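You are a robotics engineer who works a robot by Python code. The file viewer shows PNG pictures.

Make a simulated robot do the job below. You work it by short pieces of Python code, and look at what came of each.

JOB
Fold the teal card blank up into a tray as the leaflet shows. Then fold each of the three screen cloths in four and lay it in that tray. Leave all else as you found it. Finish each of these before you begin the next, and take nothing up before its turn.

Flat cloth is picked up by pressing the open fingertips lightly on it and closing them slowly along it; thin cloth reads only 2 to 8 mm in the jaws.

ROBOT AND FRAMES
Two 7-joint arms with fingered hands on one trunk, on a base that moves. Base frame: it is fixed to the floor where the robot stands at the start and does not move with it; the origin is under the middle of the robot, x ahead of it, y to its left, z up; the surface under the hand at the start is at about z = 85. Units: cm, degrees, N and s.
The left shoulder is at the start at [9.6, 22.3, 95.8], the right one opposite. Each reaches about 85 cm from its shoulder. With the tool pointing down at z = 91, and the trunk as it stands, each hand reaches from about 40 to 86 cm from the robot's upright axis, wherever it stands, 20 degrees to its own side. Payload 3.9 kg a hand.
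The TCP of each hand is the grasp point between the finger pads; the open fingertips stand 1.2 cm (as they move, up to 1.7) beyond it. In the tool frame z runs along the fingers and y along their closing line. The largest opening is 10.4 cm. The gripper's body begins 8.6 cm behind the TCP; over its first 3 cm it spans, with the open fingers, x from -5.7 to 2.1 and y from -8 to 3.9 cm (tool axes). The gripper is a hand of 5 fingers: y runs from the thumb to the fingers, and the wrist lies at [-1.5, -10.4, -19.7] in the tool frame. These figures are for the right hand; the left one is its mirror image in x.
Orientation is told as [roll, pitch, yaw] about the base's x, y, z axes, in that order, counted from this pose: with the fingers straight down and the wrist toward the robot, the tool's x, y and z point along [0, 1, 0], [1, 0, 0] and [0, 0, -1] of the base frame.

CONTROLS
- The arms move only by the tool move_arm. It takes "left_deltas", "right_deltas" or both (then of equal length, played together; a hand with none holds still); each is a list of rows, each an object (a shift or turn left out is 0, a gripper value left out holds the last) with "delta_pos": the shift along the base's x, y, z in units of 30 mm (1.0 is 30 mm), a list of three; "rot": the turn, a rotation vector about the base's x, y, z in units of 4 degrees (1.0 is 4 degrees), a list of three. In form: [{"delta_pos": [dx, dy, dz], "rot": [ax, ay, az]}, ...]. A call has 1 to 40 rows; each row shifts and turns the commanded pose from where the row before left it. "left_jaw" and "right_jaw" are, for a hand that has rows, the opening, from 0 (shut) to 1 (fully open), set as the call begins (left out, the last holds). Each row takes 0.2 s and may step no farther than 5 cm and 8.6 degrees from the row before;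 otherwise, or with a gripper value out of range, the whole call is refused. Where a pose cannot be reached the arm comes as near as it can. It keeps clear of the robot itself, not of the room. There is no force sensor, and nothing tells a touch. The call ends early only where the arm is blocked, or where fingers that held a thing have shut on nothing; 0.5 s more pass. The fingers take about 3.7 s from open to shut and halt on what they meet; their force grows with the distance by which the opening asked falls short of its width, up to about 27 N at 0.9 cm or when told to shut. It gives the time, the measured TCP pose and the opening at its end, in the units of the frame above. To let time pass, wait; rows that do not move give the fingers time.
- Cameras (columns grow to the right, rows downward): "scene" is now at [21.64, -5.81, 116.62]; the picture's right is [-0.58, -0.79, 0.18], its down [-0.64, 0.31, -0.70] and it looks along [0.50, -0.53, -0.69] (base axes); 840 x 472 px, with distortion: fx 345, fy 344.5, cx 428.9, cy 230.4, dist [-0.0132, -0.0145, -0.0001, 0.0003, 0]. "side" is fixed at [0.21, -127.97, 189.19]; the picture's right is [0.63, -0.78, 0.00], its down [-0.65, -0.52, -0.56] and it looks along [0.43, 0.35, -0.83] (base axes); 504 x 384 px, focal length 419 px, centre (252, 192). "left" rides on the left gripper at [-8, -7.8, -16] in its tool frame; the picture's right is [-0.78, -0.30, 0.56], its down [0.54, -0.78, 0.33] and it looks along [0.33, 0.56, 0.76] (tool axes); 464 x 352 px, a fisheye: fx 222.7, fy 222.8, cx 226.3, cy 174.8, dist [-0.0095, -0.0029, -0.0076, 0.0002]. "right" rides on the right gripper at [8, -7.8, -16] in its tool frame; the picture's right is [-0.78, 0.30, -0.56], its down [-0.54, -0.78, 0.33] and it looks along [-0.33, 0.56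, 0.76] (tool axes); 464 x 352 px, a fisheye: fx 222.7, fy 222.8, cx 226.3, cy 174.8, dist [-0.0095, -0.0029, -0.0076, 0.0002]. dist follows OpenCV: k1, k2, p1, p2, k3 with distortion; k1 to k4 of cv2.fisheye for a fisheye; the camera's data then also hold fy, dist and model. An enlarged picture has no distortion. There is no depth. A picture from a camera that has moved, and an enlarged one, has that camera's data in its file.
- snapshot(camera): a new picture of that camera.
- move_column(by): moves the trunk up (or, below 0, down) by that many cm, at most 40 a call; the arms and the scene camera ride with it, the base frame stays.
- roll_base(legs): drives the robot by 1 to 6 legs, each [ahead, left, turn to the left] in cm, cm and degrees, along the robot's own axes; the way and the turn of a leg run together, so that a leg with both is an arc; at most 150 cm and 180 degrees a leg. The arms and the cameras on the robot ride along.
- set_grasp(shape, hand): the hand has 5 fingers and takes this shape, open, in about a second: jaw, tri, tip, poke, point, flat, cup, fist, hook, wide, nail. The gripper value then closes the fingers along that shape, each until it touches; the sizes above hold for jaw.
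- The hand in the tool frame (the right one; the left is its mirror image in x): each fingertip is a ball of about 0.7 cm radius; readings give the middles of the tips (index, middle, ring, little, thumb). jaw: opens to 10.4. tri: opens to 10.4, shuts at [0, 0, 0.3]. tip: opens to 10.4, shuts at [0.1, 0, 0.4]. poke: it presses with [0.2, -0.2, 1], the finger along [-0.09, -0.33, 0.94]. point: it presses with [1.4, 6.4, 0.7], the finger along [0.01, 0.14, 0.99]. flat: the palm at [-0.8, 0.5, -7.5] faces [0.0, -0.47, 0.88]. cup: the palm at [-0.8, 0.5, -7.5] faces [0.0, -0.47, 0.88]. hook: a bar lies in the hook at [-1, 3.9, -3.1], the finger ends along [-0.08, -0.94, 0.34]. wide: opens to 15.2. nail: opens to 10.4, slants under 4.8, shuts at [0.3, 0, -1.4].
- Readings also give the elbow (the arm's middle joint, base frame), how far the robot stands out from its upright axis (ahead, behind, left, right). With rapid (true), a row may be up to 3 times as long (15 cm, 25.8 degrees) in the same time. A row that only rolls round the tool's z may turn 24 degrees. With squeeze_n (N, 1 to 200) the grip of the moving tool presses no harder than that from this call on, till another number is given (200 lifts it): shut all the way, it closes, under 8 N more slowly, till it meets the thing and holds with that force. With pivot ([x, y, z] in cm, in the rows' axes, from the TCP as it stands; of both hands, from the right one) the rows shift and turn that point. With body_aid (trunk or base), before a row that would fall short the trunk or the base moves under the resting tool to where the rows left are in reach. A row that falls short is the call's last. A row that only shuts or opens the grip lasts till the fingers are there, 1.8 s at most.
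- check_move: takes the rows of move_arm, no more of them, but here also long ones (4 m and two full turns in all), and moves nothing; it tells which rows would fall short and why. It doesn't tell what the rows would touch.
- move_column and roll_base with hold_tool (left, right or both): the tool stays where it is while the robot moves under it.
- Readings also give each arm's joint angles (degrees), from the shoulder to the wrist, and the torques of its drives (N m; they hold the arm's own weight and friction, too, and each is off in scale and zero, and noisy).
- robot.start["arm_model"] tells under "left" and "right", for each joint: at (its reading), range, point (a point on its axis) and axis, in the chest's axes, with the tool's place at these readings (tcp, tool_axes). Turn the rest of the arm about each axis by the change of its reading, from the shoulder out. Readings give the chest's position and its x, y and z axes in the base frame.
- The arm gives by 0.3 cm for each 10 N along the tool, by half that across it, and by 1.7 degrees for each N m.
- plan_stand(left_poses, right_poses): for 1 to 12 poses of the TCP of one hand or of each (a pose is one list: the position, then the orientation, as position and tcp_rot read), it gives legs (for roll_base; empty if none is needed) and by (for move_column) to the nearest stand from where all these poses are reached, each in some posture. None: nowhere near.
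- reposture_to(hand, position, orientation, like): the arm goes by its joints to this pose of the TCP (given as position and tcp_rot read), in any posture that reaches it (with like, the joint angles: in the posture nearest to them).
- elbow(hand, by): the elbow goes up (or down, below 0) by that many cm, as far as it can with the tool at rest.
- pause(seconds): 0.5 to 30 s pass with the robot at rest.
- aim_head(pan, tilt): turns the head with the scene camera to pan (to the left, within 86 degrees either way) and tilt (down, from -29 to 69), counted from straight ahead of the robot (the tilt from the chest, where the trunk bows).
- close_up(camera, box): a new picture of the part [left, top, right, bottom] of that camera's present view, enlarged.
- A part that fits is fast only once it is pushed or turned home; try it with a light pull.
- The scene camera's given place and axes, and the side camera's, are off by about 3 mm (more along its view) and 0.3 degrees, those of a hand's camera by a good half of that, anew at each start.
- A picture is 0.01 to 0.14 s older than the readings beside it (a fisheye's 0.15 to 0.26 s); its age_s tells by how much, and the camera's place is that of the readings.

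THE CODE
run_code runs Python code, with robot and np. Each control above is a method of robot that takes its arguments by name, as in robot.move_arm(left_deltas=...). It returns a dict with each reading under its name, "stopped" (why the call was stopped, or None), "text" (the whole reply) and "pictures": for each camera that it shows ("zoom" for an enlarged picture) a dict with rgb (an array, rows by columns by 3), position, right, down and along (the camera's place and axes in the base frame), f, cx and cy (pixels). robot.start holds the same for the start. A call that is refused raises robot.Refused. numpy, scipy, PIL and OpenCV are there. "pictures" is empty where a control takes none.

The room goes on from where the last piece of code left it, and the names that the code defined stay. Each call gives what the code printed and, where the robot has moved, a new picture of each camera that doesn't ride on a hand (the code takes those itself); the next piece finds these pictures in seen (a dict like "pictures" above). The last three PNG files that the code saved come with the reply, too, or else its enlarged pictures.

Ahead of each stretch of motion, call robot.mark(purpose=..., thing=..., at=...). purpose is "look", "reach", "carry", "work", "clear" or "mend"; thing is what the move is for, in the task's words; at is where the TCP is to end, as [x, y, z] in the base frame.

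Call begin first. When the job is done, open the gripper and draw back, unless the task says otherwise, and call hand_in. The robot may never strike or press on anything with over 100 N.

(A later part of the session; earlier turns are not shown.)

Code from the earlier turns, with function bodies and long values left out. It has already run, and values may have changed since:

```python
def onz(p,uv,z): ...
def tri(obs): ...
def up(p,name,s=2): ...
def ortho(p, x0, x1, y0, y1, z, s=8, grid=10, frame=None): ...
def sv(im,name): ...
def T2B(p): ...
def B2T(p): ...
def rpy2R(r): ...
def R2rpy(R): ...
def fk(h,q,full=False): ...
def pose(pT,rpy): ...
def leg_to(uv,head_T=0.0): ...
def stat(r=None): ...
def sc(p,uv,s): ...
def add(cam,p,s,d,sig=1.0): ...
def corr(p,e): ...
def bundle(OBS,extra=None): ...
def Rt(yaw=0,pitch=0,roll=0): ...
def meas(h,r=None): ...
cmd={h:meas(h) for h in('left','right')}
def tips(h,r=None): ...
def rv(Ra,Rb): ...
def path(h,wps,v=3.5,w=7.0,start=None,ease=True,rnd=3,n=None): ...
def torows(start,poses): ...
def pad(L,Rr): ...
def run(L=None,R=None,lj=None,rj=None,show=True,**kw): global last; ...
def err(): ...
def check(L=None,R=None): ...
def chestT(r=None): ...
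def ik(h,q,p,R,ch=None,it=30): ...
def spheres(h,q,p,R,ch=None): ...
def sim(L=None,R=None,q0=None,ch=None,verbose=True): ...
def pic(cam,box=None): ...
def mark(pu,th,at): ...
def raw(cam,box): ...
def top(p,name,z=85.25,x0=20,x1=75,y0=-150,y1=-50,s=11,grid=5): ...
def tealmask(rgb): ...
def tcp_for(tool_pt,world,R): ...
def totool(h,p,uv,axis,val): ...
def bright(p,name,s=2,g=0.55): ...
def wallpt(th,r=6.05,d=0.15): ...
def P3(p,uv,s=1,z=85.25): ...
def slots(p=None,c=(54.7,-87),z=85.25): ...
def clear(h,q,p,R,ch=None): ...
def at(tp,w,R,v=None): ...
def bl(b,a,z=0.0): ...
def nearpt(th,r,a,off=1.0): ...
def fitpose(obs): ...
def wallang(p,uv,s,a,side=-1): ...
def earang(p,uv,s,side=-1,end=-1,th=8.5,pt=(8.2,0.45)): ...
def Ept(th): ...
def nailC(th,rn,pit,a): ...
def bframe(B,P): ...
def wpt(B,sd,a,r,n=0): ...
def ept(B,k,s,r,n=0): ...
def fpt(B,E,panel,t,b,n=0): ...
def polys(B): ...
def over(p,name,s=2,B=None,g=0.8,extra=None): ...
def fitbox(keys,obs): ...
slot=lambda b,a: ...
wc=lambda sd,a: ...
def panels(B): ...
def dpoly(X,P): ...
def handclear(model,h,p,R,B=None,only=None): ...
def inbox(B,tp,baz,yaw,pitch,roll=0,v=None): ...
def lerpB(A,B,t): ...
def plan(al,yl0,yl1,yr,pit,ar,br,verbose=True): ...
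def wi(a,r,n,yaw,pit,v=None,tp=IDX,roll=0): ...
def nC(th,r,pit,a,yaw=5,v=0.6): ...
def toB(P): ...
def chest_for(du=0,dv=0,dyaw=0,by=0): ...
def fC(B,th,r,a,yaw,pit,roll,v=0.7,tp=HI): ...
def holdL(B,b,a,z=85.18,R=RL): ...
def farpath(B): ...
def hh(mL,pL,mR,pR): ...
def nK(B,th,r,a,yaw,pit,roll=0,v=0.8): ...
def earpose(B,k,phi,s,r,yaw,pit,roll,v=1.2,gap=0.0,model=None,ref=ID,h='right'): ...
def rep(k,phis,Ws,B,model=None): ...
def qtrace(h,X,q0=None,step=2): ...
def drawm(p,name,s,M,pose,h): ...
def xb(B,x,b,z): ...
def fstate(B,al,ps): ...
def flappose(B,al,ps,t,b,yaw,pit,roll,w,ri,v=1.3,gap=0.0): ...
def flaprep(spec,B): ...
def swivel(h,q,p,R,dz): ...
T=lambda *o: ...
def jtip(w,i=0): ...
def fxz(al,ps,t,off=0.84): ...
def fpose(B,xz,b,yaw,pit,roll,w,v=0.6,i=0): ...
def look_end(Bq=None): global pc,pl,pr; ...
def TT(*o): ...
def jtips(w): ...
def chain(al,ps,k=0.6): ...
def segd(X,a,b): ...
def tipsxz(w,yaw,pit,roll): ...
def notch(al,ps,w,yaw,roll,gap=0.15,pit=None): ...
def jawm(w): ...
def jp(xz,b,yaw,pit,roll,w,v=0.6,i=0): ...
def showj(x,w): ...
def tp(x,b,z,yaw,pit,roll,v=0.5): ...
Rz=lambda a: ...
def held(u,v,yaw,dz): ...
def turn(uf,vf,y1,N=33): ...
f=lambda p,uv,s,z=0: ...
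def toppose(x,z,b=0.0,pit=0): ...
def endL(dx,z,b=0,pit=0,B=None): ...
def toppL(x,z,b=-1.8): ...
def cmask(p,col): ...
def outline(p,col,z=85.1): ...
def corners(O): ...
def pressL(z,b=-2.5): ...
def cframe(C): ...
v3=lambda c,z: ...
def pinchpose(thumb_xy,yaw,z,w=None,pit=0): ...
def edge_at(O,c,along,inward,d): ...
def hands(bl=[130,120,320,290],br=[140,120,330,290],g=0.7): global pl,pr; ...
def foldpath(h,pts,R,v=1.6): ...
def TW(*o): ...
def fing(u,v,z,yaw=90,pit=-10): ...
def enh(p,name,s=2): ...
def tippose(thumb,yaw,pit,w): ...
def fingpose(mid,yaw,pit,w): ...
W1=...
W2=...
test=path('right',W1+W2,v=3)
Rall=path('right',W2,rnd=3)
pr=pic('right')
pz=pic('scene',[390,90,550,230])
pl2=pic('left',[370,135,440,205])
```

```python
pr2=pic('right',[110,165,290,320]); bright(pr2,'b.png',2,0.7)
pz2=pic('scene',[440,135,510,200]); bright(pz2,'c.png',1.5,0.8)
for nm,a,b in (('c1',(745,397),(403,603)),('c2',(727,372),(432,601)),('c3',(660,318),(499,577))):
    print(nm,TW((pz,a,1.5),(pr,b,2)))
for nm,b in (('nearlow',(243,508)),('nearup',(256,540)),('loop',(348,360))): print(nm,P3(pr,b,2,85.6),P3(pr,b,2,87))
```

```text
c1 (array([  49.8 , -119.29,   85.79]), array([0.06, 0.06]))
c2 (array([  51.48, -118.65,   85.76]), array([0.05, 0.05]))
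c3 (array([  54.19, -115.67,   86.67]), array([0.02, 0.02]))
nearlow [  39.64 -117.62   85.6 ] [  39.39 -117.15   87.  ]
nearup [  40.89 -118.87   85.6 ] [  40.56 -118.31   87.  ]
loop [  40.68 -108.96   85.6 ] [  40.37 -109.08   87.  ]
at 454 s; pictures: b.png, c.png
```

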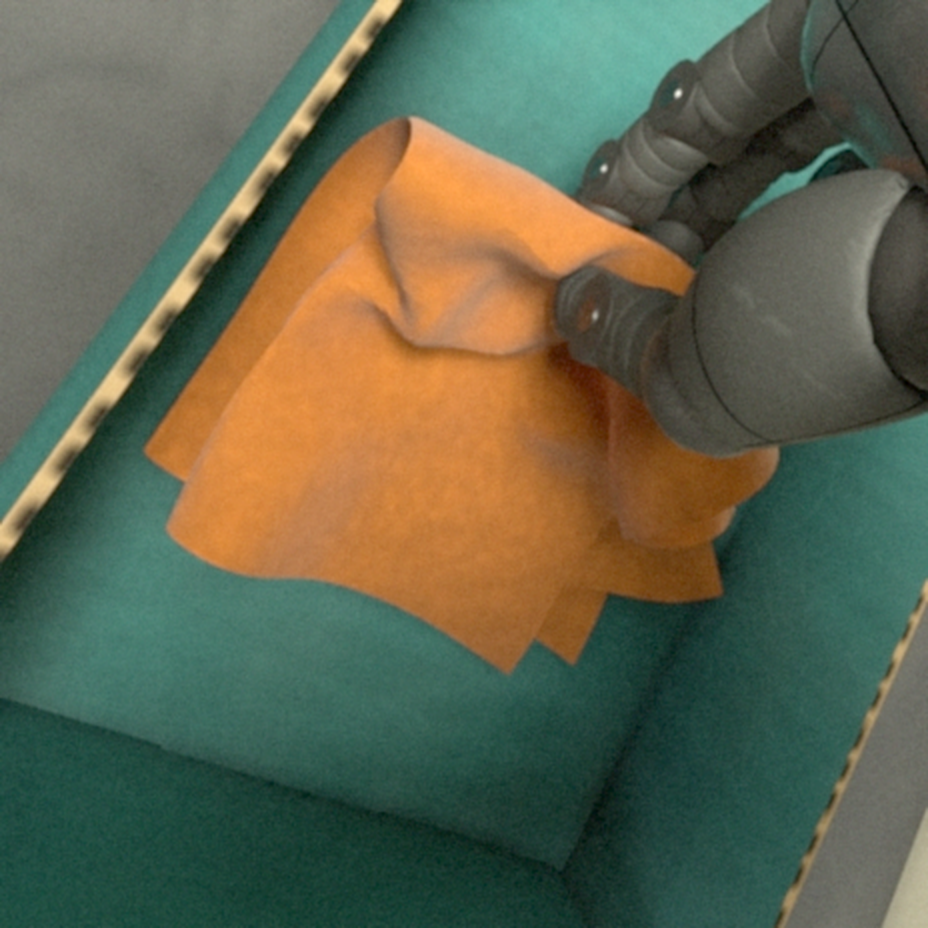

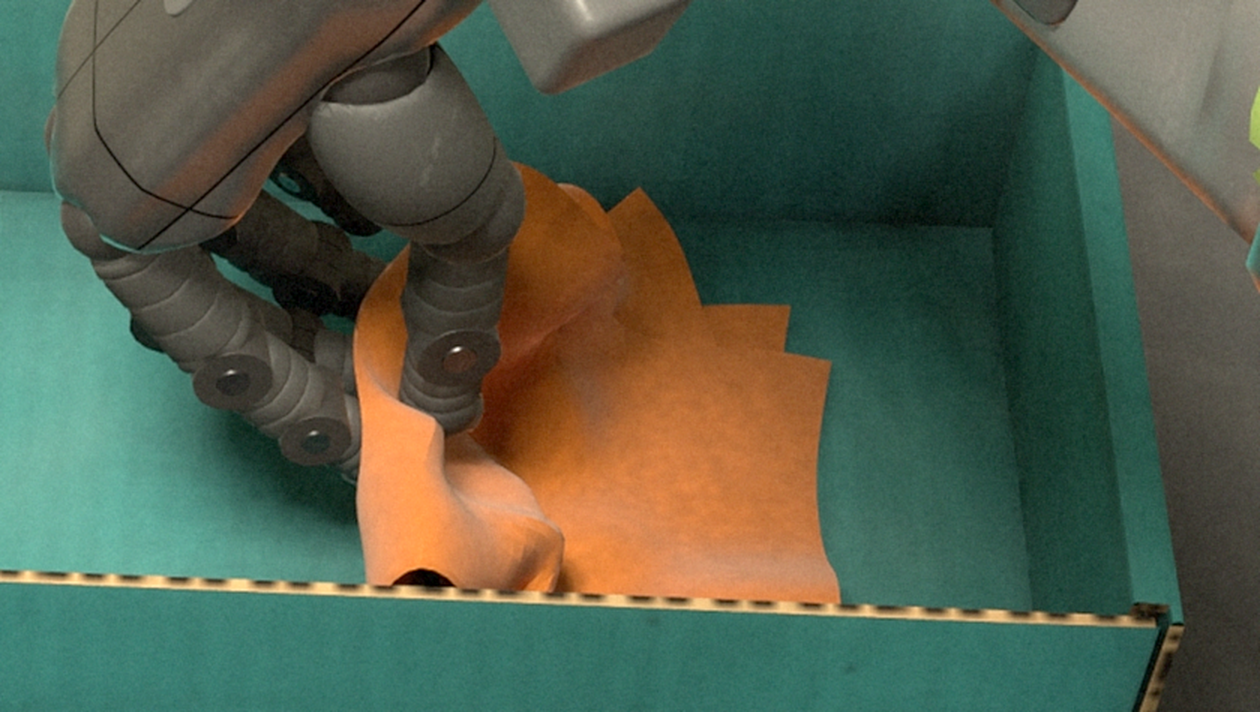

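```python
Rq=Rt(87,-22,-4)
run(R=path('right',[(np.array([45.2,-110.0,87.4]),Rq,0.7)],rnd=1),show=False)
mark('clear','orange screen cloth',[44,-105,97])
run(R=path('right',[(np.array([45.2,-108.6,87.5]),Rt(87,-18,-4),0.3)],rnd=1),rj=3.2/10.4,show=False)
run(R=path('right',[(np.array([45.2,-106.6,88.4]),Rt(87,-14,-4),0.9),(np.array([44,-105,97]),Rt(87,-12,-4),2.2)],rnd=2))
pr=pic('right',[100,130,320,330]); bright(pr,'b.png',2,0.7)
pz=pic('scene',[420,120,530,210]); bright(pz,'c.png',1.5,0.8)
pl2=pic('left',[370,135,440,205]); bright(pl2,'a.png',2,0.8)
```

```text
t 458.5 chest [ -18.32 -104.38  122.15]
  left [ 35.99 -78.14 119.83] err [ 0.03  0.06 -0.02] [0. 0. 0.] w 3.04 elb [  1.81 -53.79 123.5 ] q [ 92  63 -65 109  73 -70  32] tq [16.31  0.06  9.03  0.69]
  right [  43.99 -104.75   97.08] err [-0.01  0.25  0.08] [-0.    0.    0.26] w 3.13 elb [  17.97 -127.24  117.8 ] q [ 82   4 -75  41  91 -75 -55] tq [20.18  0.2   4.28  1.85]
at 459 s; pictures: scene, side, b.png, c.png, a.png
```

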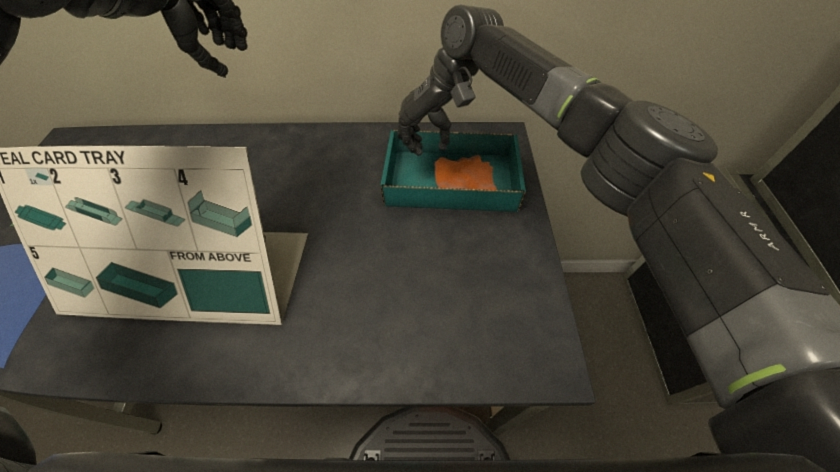

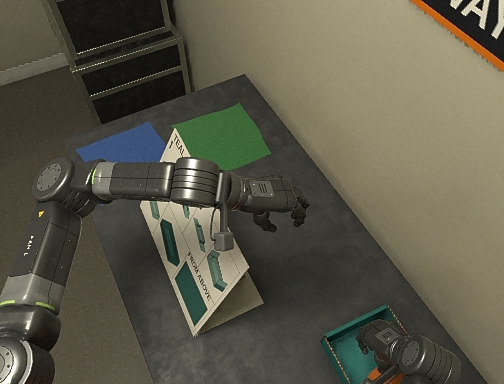

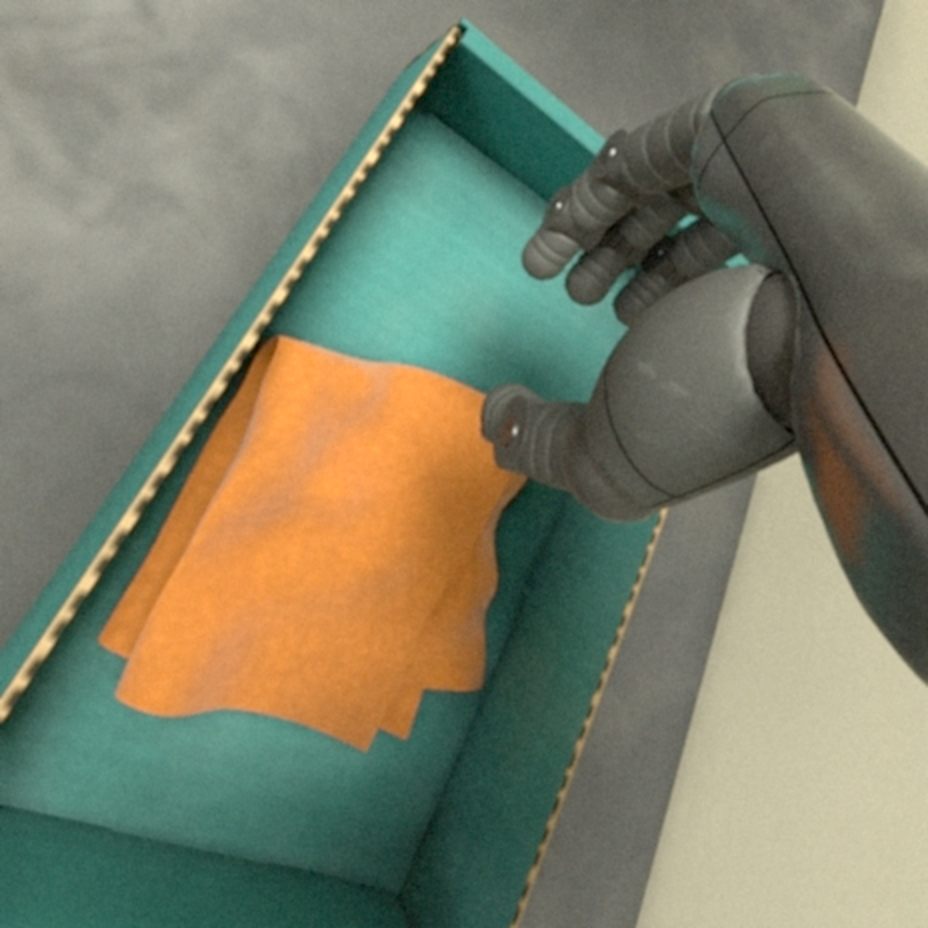

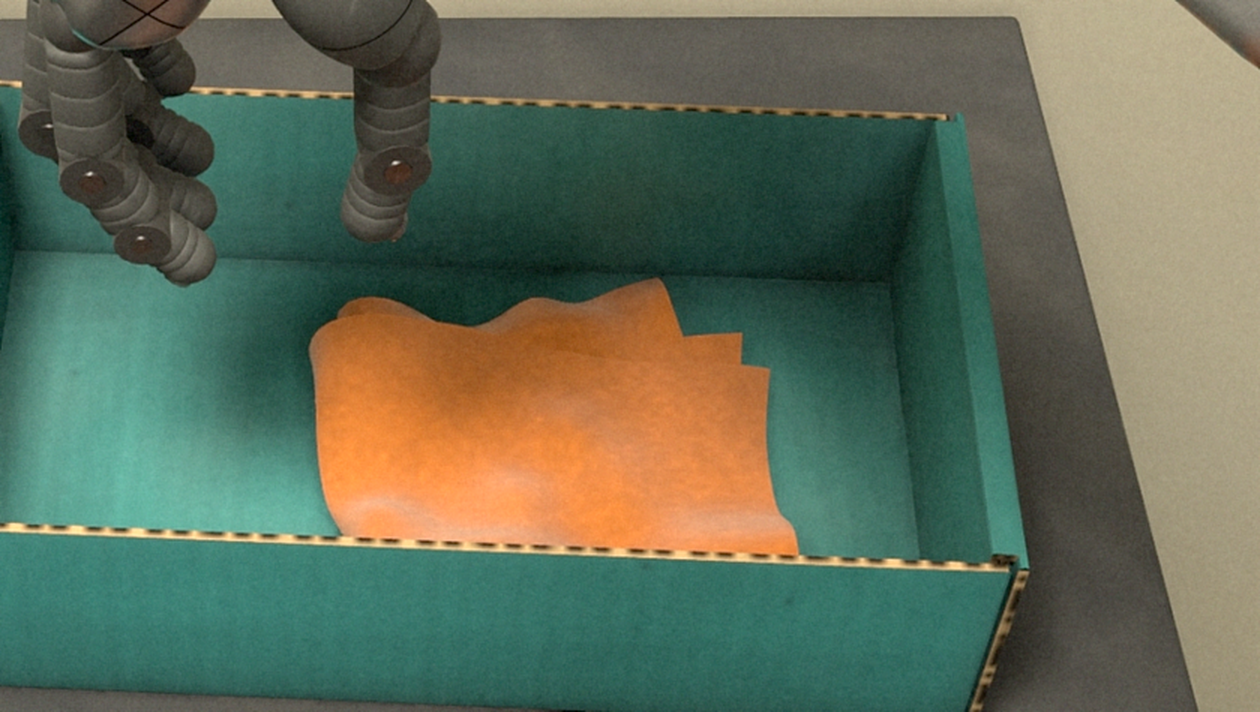

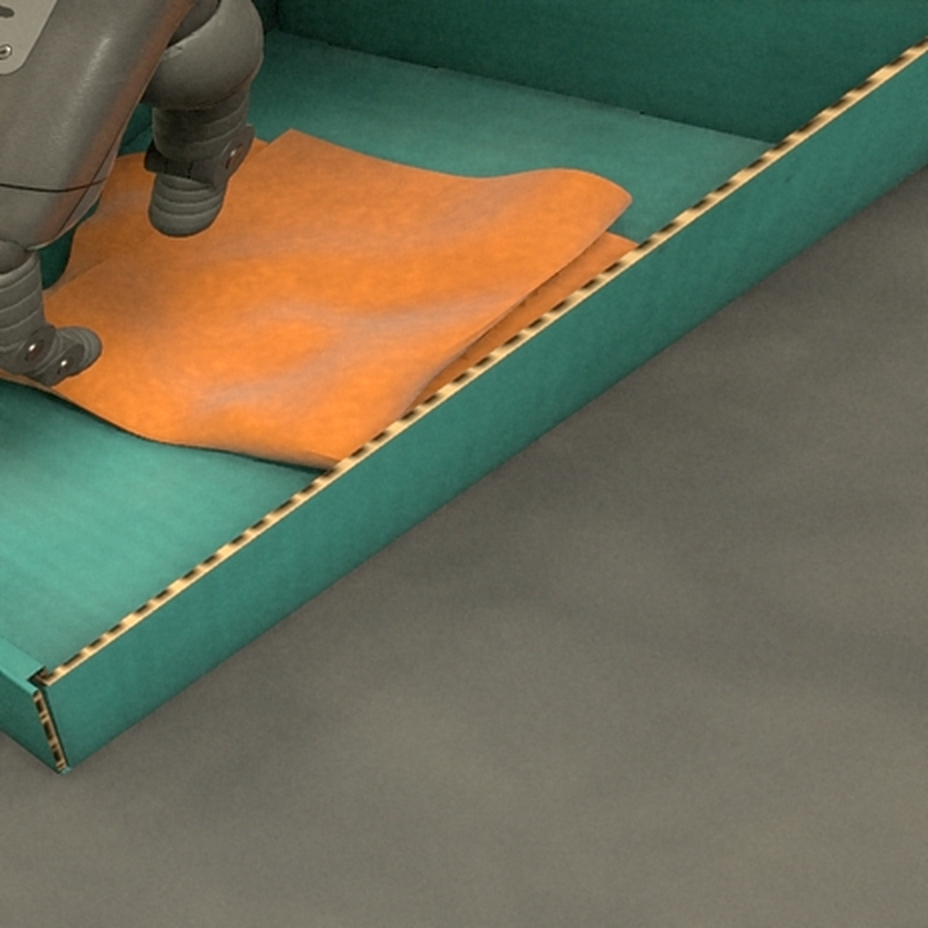

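```python
def edgepts(p,poly,s,n=60):
    P=np.array(poly,float); d=np.r_[0,np.cumsum(np.linalg.norm(np.diff(P,axis=0),axis=1))]; t=np.linspace(0,d[-1],n)
    return np.stack([np.interp(t,d,P[:,0]),np.interp(t,d,P[:,1])],1)
Ea=edgepts(pr,[(117,697),(135,711),(160,716),(195,712),(230,711),(280,719),(330,736),(368,751)],2,12)
Eb=edgepts(pl2,[(632,198),(615,180),(590,170),(560,168),(520,173),(480,176),(420,168),(350,150),(292,129)],2,120)
for a in Ea:
    best=min(((TW((pr,a,2),(pl2,b,2))) for b in Eb),key=lambda x:x[1][0]); print(np.round(a),best)
for nm,a,b in (('c1',(769,368),(368,751)),('c2',(742,333),(406,740)),('c3',(660,279),(481,688))):
    print(nm,TW((pz,a,1.5),(pr,b,2)))
print('nearlow',P3(pr,(99,641),2,85.5),'centre',P3(pr,(275,337),2,86.2),'farleft',P3(pz,(312,335),1.5,86.5))
```

```text
[117. 697.] (array([  41.19, -119.38,   85.78]), array([0.1, 0.1]))
[136. 711.] (array([  41.81, -119.6 ,   86.  ]), array([0.01, 0.01]))
[160. 716.] (array([  42.4 , -119.34,   86.61]), array([0., 0.]))
[183. 713.] (array([  43.07, -119.15,   86.6 ]), array([0., 0.]))
[207. 712.] (array([  43.98, -119.22,   85.94]), array([0.01, 0.01]))
[231. 711.] (array([  45.01, -119.3 ,   85.27]), array([0.01, 0.01]))
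[255. 715.] (array([  45.94, -119.33,   85.06]), array([0.01, 0.01]))
[278. 719.] (array([  46.89, -119.33,   84.93]), array([0.02, 0.02]))
[301. 726.] (array([  47.89, -119.43,   84.85]), array([0.02, 0.02]))
[323. 734.] (array([  48.96, -119.55,   84.73]), array([0.01, 0.01]))
[346. 742.] (array([  49.91, -119.6 ,   84.85]), array([0.02, 0.02]))
[368. 751.] (array([  50.96, -119.69,   84.95]), array([0.01, 0.01]))
c1 (array([  50.62, -119.44,   85.5 ]), array([0.03, 0.03]))
c2 (array([  51.86, -118.73,   85.74]), array([0.03, 0.03]))
c3 (array([  54.53, -116.51,   85.45]), array([0., 0.]))
nearlow [  39.76 -118.18   85.5 ] centre [  39.61 -107.44   86.2 ] farleft [  50.97 -105.78   86.5 ]
at 459 s; pictures: none, as the robot has not moved
```

```python
WT=5.6
S=[tippose((43.0,-117.0,z),87,18,WT) for z in (90,)]
def tp(thumb,R,w): return (np.array(thumb,float)-R@jtips(w)[4],R)
Rs=Rt(87,18,-12)
a0=tp((42.9,-117.2,89.6),Rs,WT); a1=tp((43.1,-117.2,87.15),Rs,WT); a2=tp((44.4,-116.7,86.8),Rs,WT); a3=tp((45.6,-116.2,86.65),Rs,WT)
Rr=path('right',[(a0[0]+[0,1,2],Rs,2.2),(a0[0],Rs,1.5),(a1[0],Rs,0.7),(a2[0],Rs,0.4),(a3[0],Rs,0.4)],rnd=2)
sim(R=Rr); check(R=Rr)
for x in (a0,a1,a3): print(np.round(x[0],1),handclear(jawm(WT),'right',*x),np.round(jtips(WT)@Rs.T+x[0],1).tolist())
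```

```text
18 rows {'right -ikerr': (-0.0, 17, ''), 'right elbowbend': (44.9, 17, ''), 'right limit': (31.5, 0, 2), 'right leaflet': (26.6, 0, 'palm'), 'right wall': (19.6, 17, 'palm'), 'right table': (9.5, 17, 'palm'), 'arms': (30.5, 0, ('palm', 'wrist'))}
   right end q [ 61  20 -56  45 109 -60 -89] elbow [  13.2  -136.33  107.54]
every row is in reach
right fingertips at the last pose, as now bent (base frame): [[30.8, -141.6, 88.3], [32.3, -142.4, 88.7], [33.5, -143.2, 89.4], [34.5, -144.0, 91.0], [29.3, -145.9, 87.1]]
[  43.  -113.9   91. ] {} [[42.7, -110.4, 91.6], [44.3, -110.6, 92.0], [45.9, -110.9, 92.7], [46.9, -111.4, 94.2], [42.9, -117.2, 89.6]]
[  43.2 -113.9   88.6] {'base': (1.15, 'th'), 'n': (2.31, 'th'), 'nR': (2.43, 'th'), 'oR': (2.48, 'th'), 'iR': (1.68, 'th')} [[42.9, -110.4, 89.2], [44.5, -110.6, 89.5], [46.1, -110.9, 90.2], [47.1, -111.4, 91.7], [43.1, -117.2, 87.2]]
[  45.7 -112.9   88.1] {'base': (0.65, 'th')} [[45.4, -109.4, 88.7], [47.0, -109.6, 89.0], [48.6, -109.9, 89.7], [49.6, -110.4, 91.2], [45.6, -116.2, 86.6]]
at 459 s; pictures: scene, side
```

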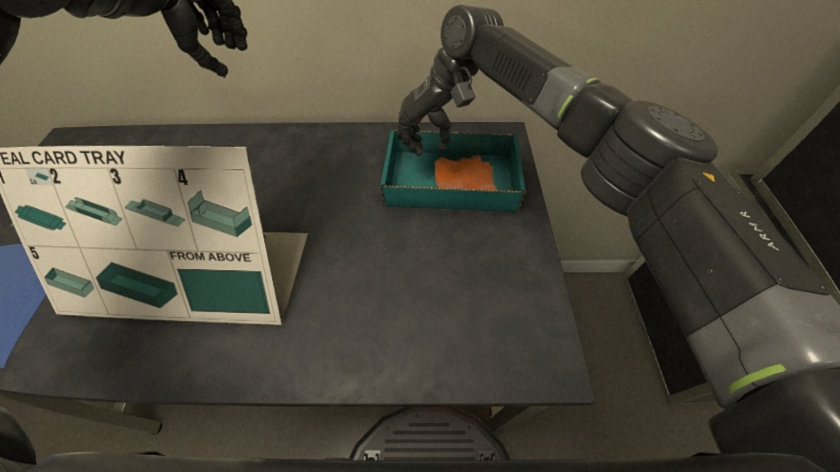

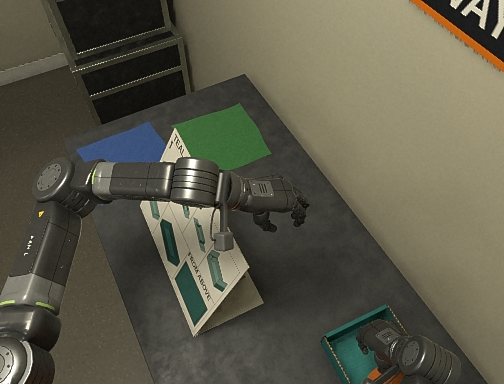

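```python
a1=tp((43.1,-117.2,86.95),Rs,WT); a2=tp((44.4,-116.7,86.65),Rs,WT); a3=tp((45.6,-116.2,86.5),Rs,WT)
Rr=path('right',[(a0[0]+[0,1,2],Rs,2.2),(a0[0],Rs,1.5),(a1[0],Rs,0.7),(a2[0],Rs,0.4),(a3[0],Rs,0.4)],rnd=2)
mark('mend','orange screen cloth',a3[0])
run(R=Rr,rj=WT/10.4)
print(tips('right'))
pr=pic('right',[130,150,330,330]); bright(pr,'b.png',2,0.7)
pz=pic('scene',[420,120,530,210]); bright(pz,'c.png',1.5,0.8)
pl2=pic('left',[370,135,440,205]); bright(pl2,'a.png',2,0.8)
```

```text
t 462.6 chest [ -18.34 -104.47  122.13]
  left [ 35.97 -78.17 119.85] err [0.01 0.03 0.  ] [0. 0. 0.] w 3.04 elb [  1.72 -53.83 123.4 ] q [ 92  63 -65 109  73 -70  32] tq [15.54  0.62  8.82  0.54]
  right [  45.67 -112.73   87.98] err [-0.06  0.17  0.07] [ 0.1  -0.1   0.13] w 5.42 elb [  13.05 -136.6   107.3 ] q [ 60  20 -56  46 108 -60 -89] tq [18.28  0.61  4.36  3.43]
[[  45.38 -109.28   88.48]
 [  47.01 -109.37   88.95]
 [  48.45 -109.73   89.61]
 [  49.67 -109.96   91.16]
 [  45.59 -115.96   86.56]]
at 463 s; pictures: scene, side, b.png, c.png, a.png
```

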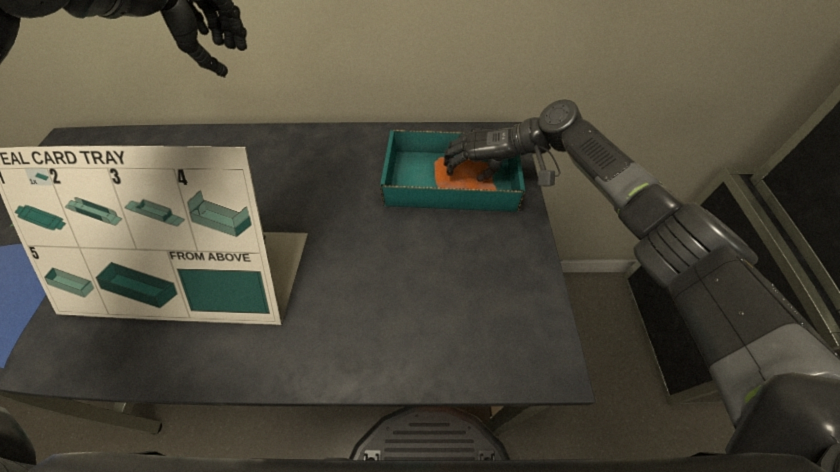

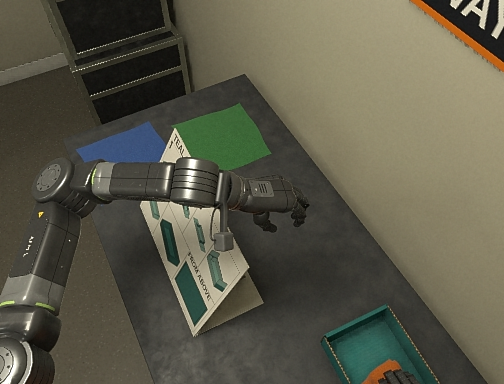

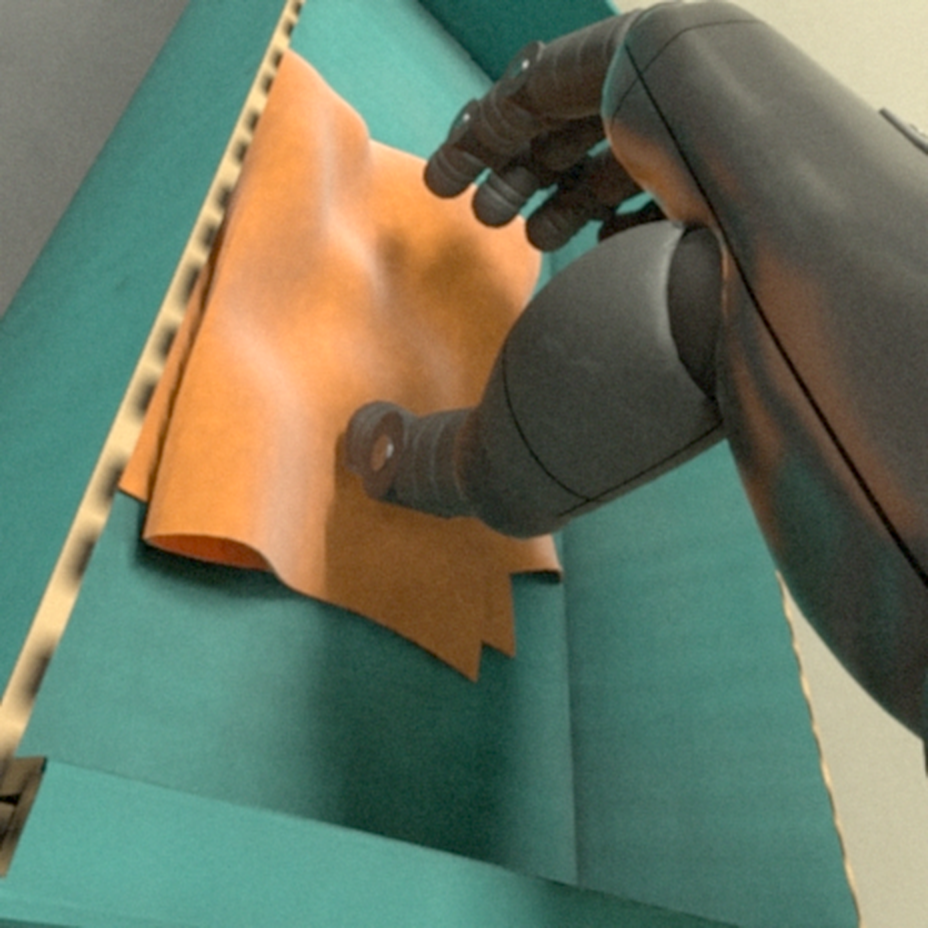

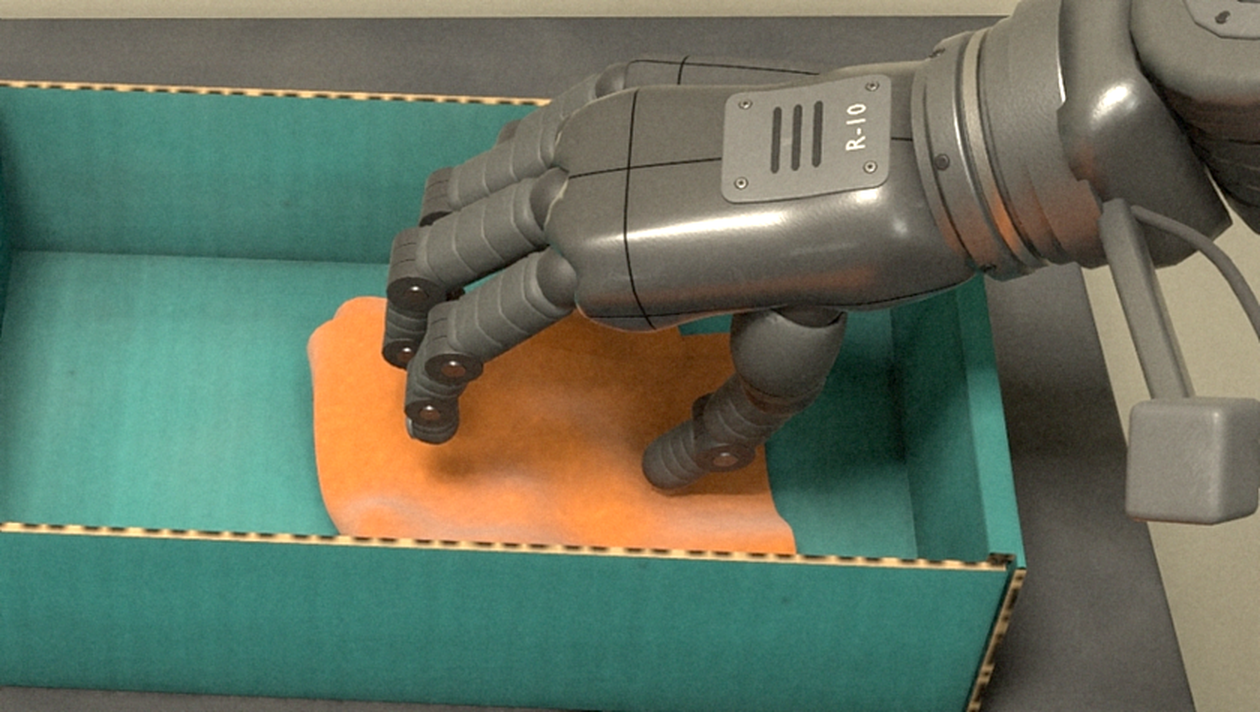

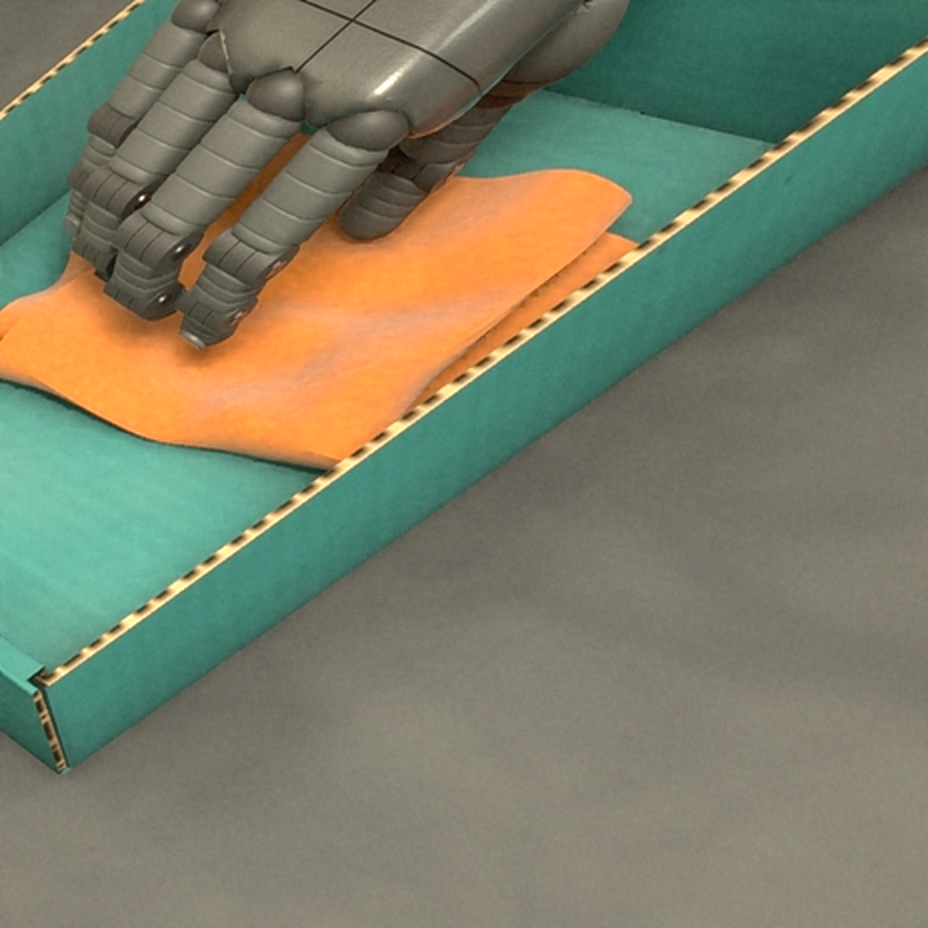

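```python
b1=tp((45.6,-116.2,86.22),Rs,WT); b2=tp((47.4,-115.4,86.22),Rs,WT)
run(R=path('right',[(b1[0],Rs,0.2),(b2[0],Rs,0.4)],rnd=1))
print(tips('right'))
pr=pic('right',[130,150,330,330]); bright(pr,'b.png',2,0.7)
pz=pic('scene',[420,120,530,210]); bright(pz,'c.png',1.5,0.8)
pl2=pic('left',[370,135,440,205]); bright(pl2,'a.png',2,0.8)
```

```text
t 464.3 chest [ -18.37 -104.44  122.14]
  left [ 35.98 -78.14 119.83] err [ 0.02  0.05 -0.02] [0. 0. 0.] w 3.04 elb [  1.72 -53.83 123.4 ] q [ 92  63 -65 109  73 -70  32] tq [16.03  0.44  9.5   0.6 ]
  right [  47.5  -111.91   87.76] err [-0.04  0.19  0.13] [-0.   -0.09  0.03] w 5.53 elb [  14.54 -133.47  108.4 ] q [ 63  14 -55  34 109 -62 -94] tq [17.93  0.62  2.87  3.18]
[[  47.21 -108.46   88.25]
 [  48.84 -108.55   88.72]
 [  50.28 -108.91   89.38]
 [  51.5  -109.14   90.94]
 [  47.41 -115.14   86.35]]
at 465 s; pictures: scene, side, b.png, c.png, a.png
```

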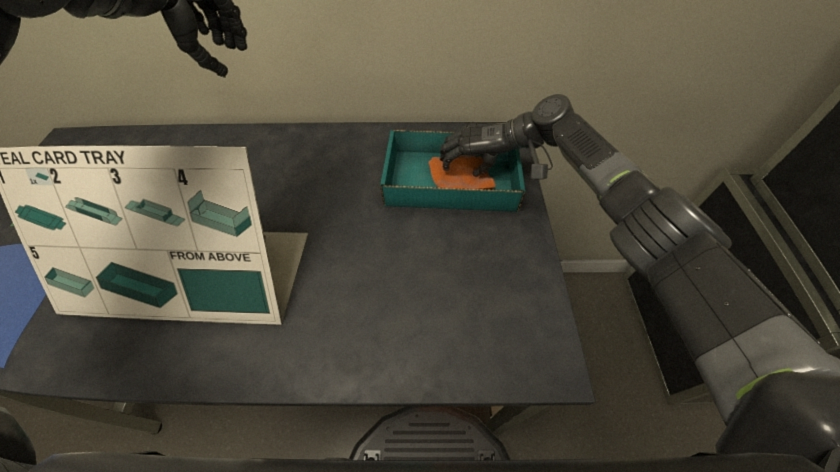

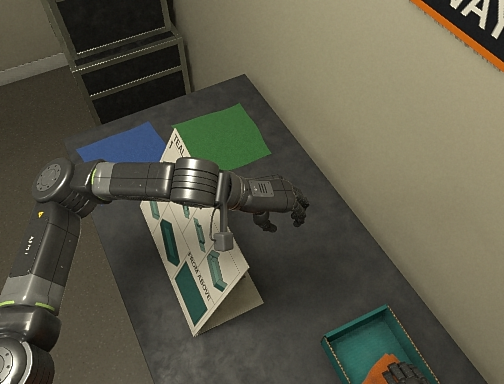

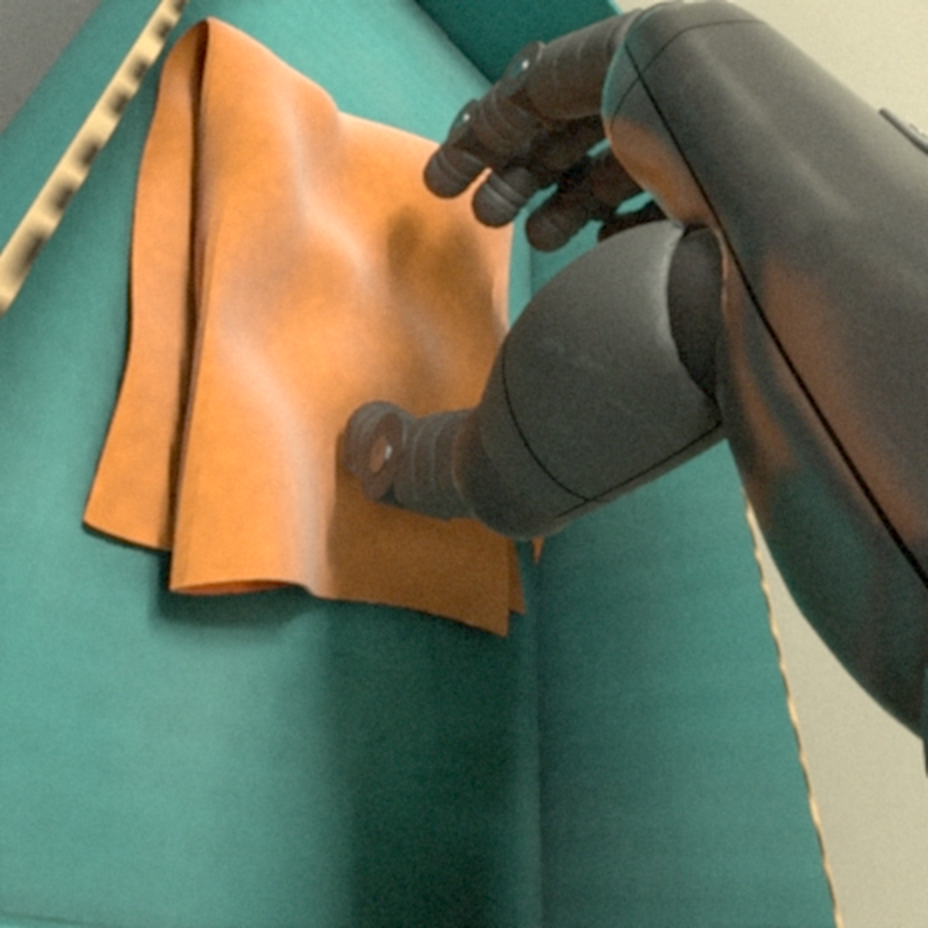

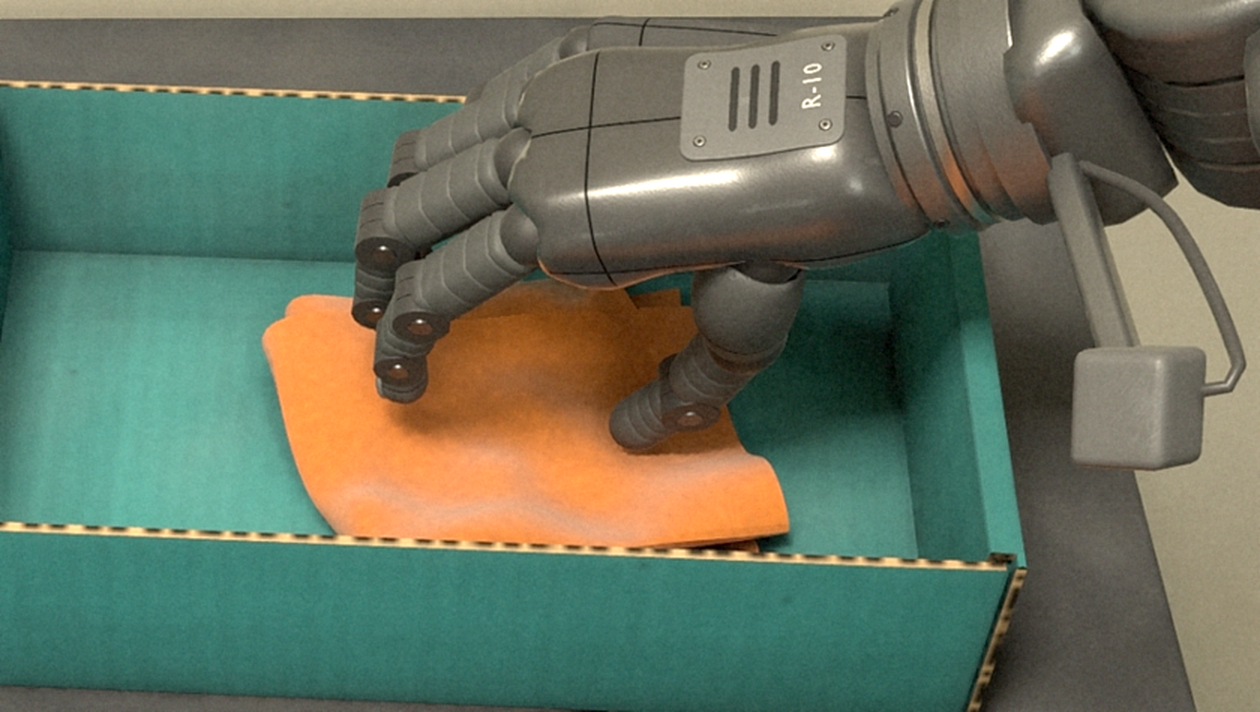

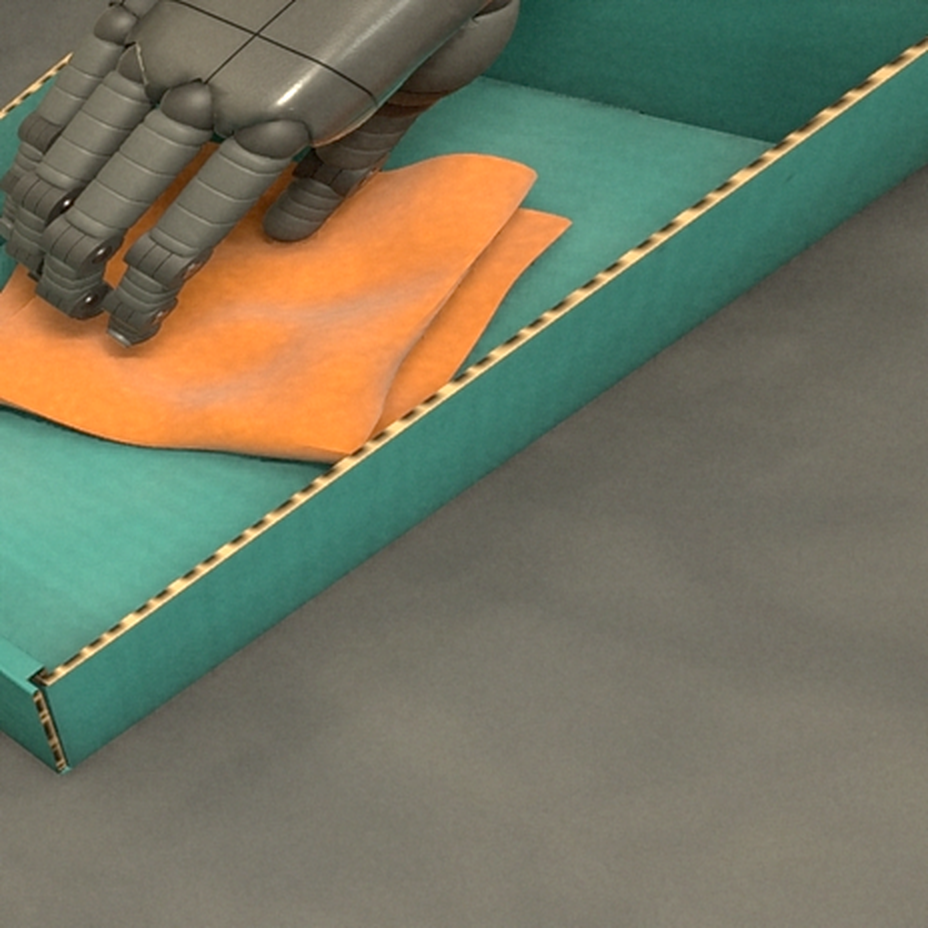

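```python
p0,Rc=cmd['right']
PARKR=(np.array([34,-124,119.8]),Rt(20,15))
Rr=path('right',[(p0+[0,0,1.5],Rc,0.8),(p0+[-1.5,1,8],Rt(87,5,-8),2.2),(np.array([43,-112,101.0]),Rt(80,0,-4),2.5)],rnd=2)
mark('clear','orange screen cloth',PARKR[0])
run(R=Rr)
pr=pic('right',[130,130,330,330]); bright(pr,'b.png',2,0.7)
pz=pic('scene',[420,120,530,210]); bright(pz,'c.png',1.5,0.8)
pl2=pic('left',[365,135,435,205]); bright(pl2,'a.png',2,0.8)
```

```text
t 466.8 chest [ -18.33 -104.45  122.18]
  left [ 36.   -78.14 119.83] err [ 0.04  0.05 -0.02] [0. 0. 0.] w 3.04 elb [  1.72 -53.83 123.5 ] q [ 92  63 -65 109  73 -70  32] tq [15.25 -0.31  8.8   0.25]
  right [  43.01 -111.82  101.06] err [0.01 0.18 0.06] [-0.13 -0.18 -0.14] w 5.53 elb [  15.76 -138.38  116.9 ] q [ 80  24 -70  63  97 -70 -48] tq [19.12 -0.04  5.76  1.55]
at 467 s; pictures: scene, side, b.png, c.png, a.png
```

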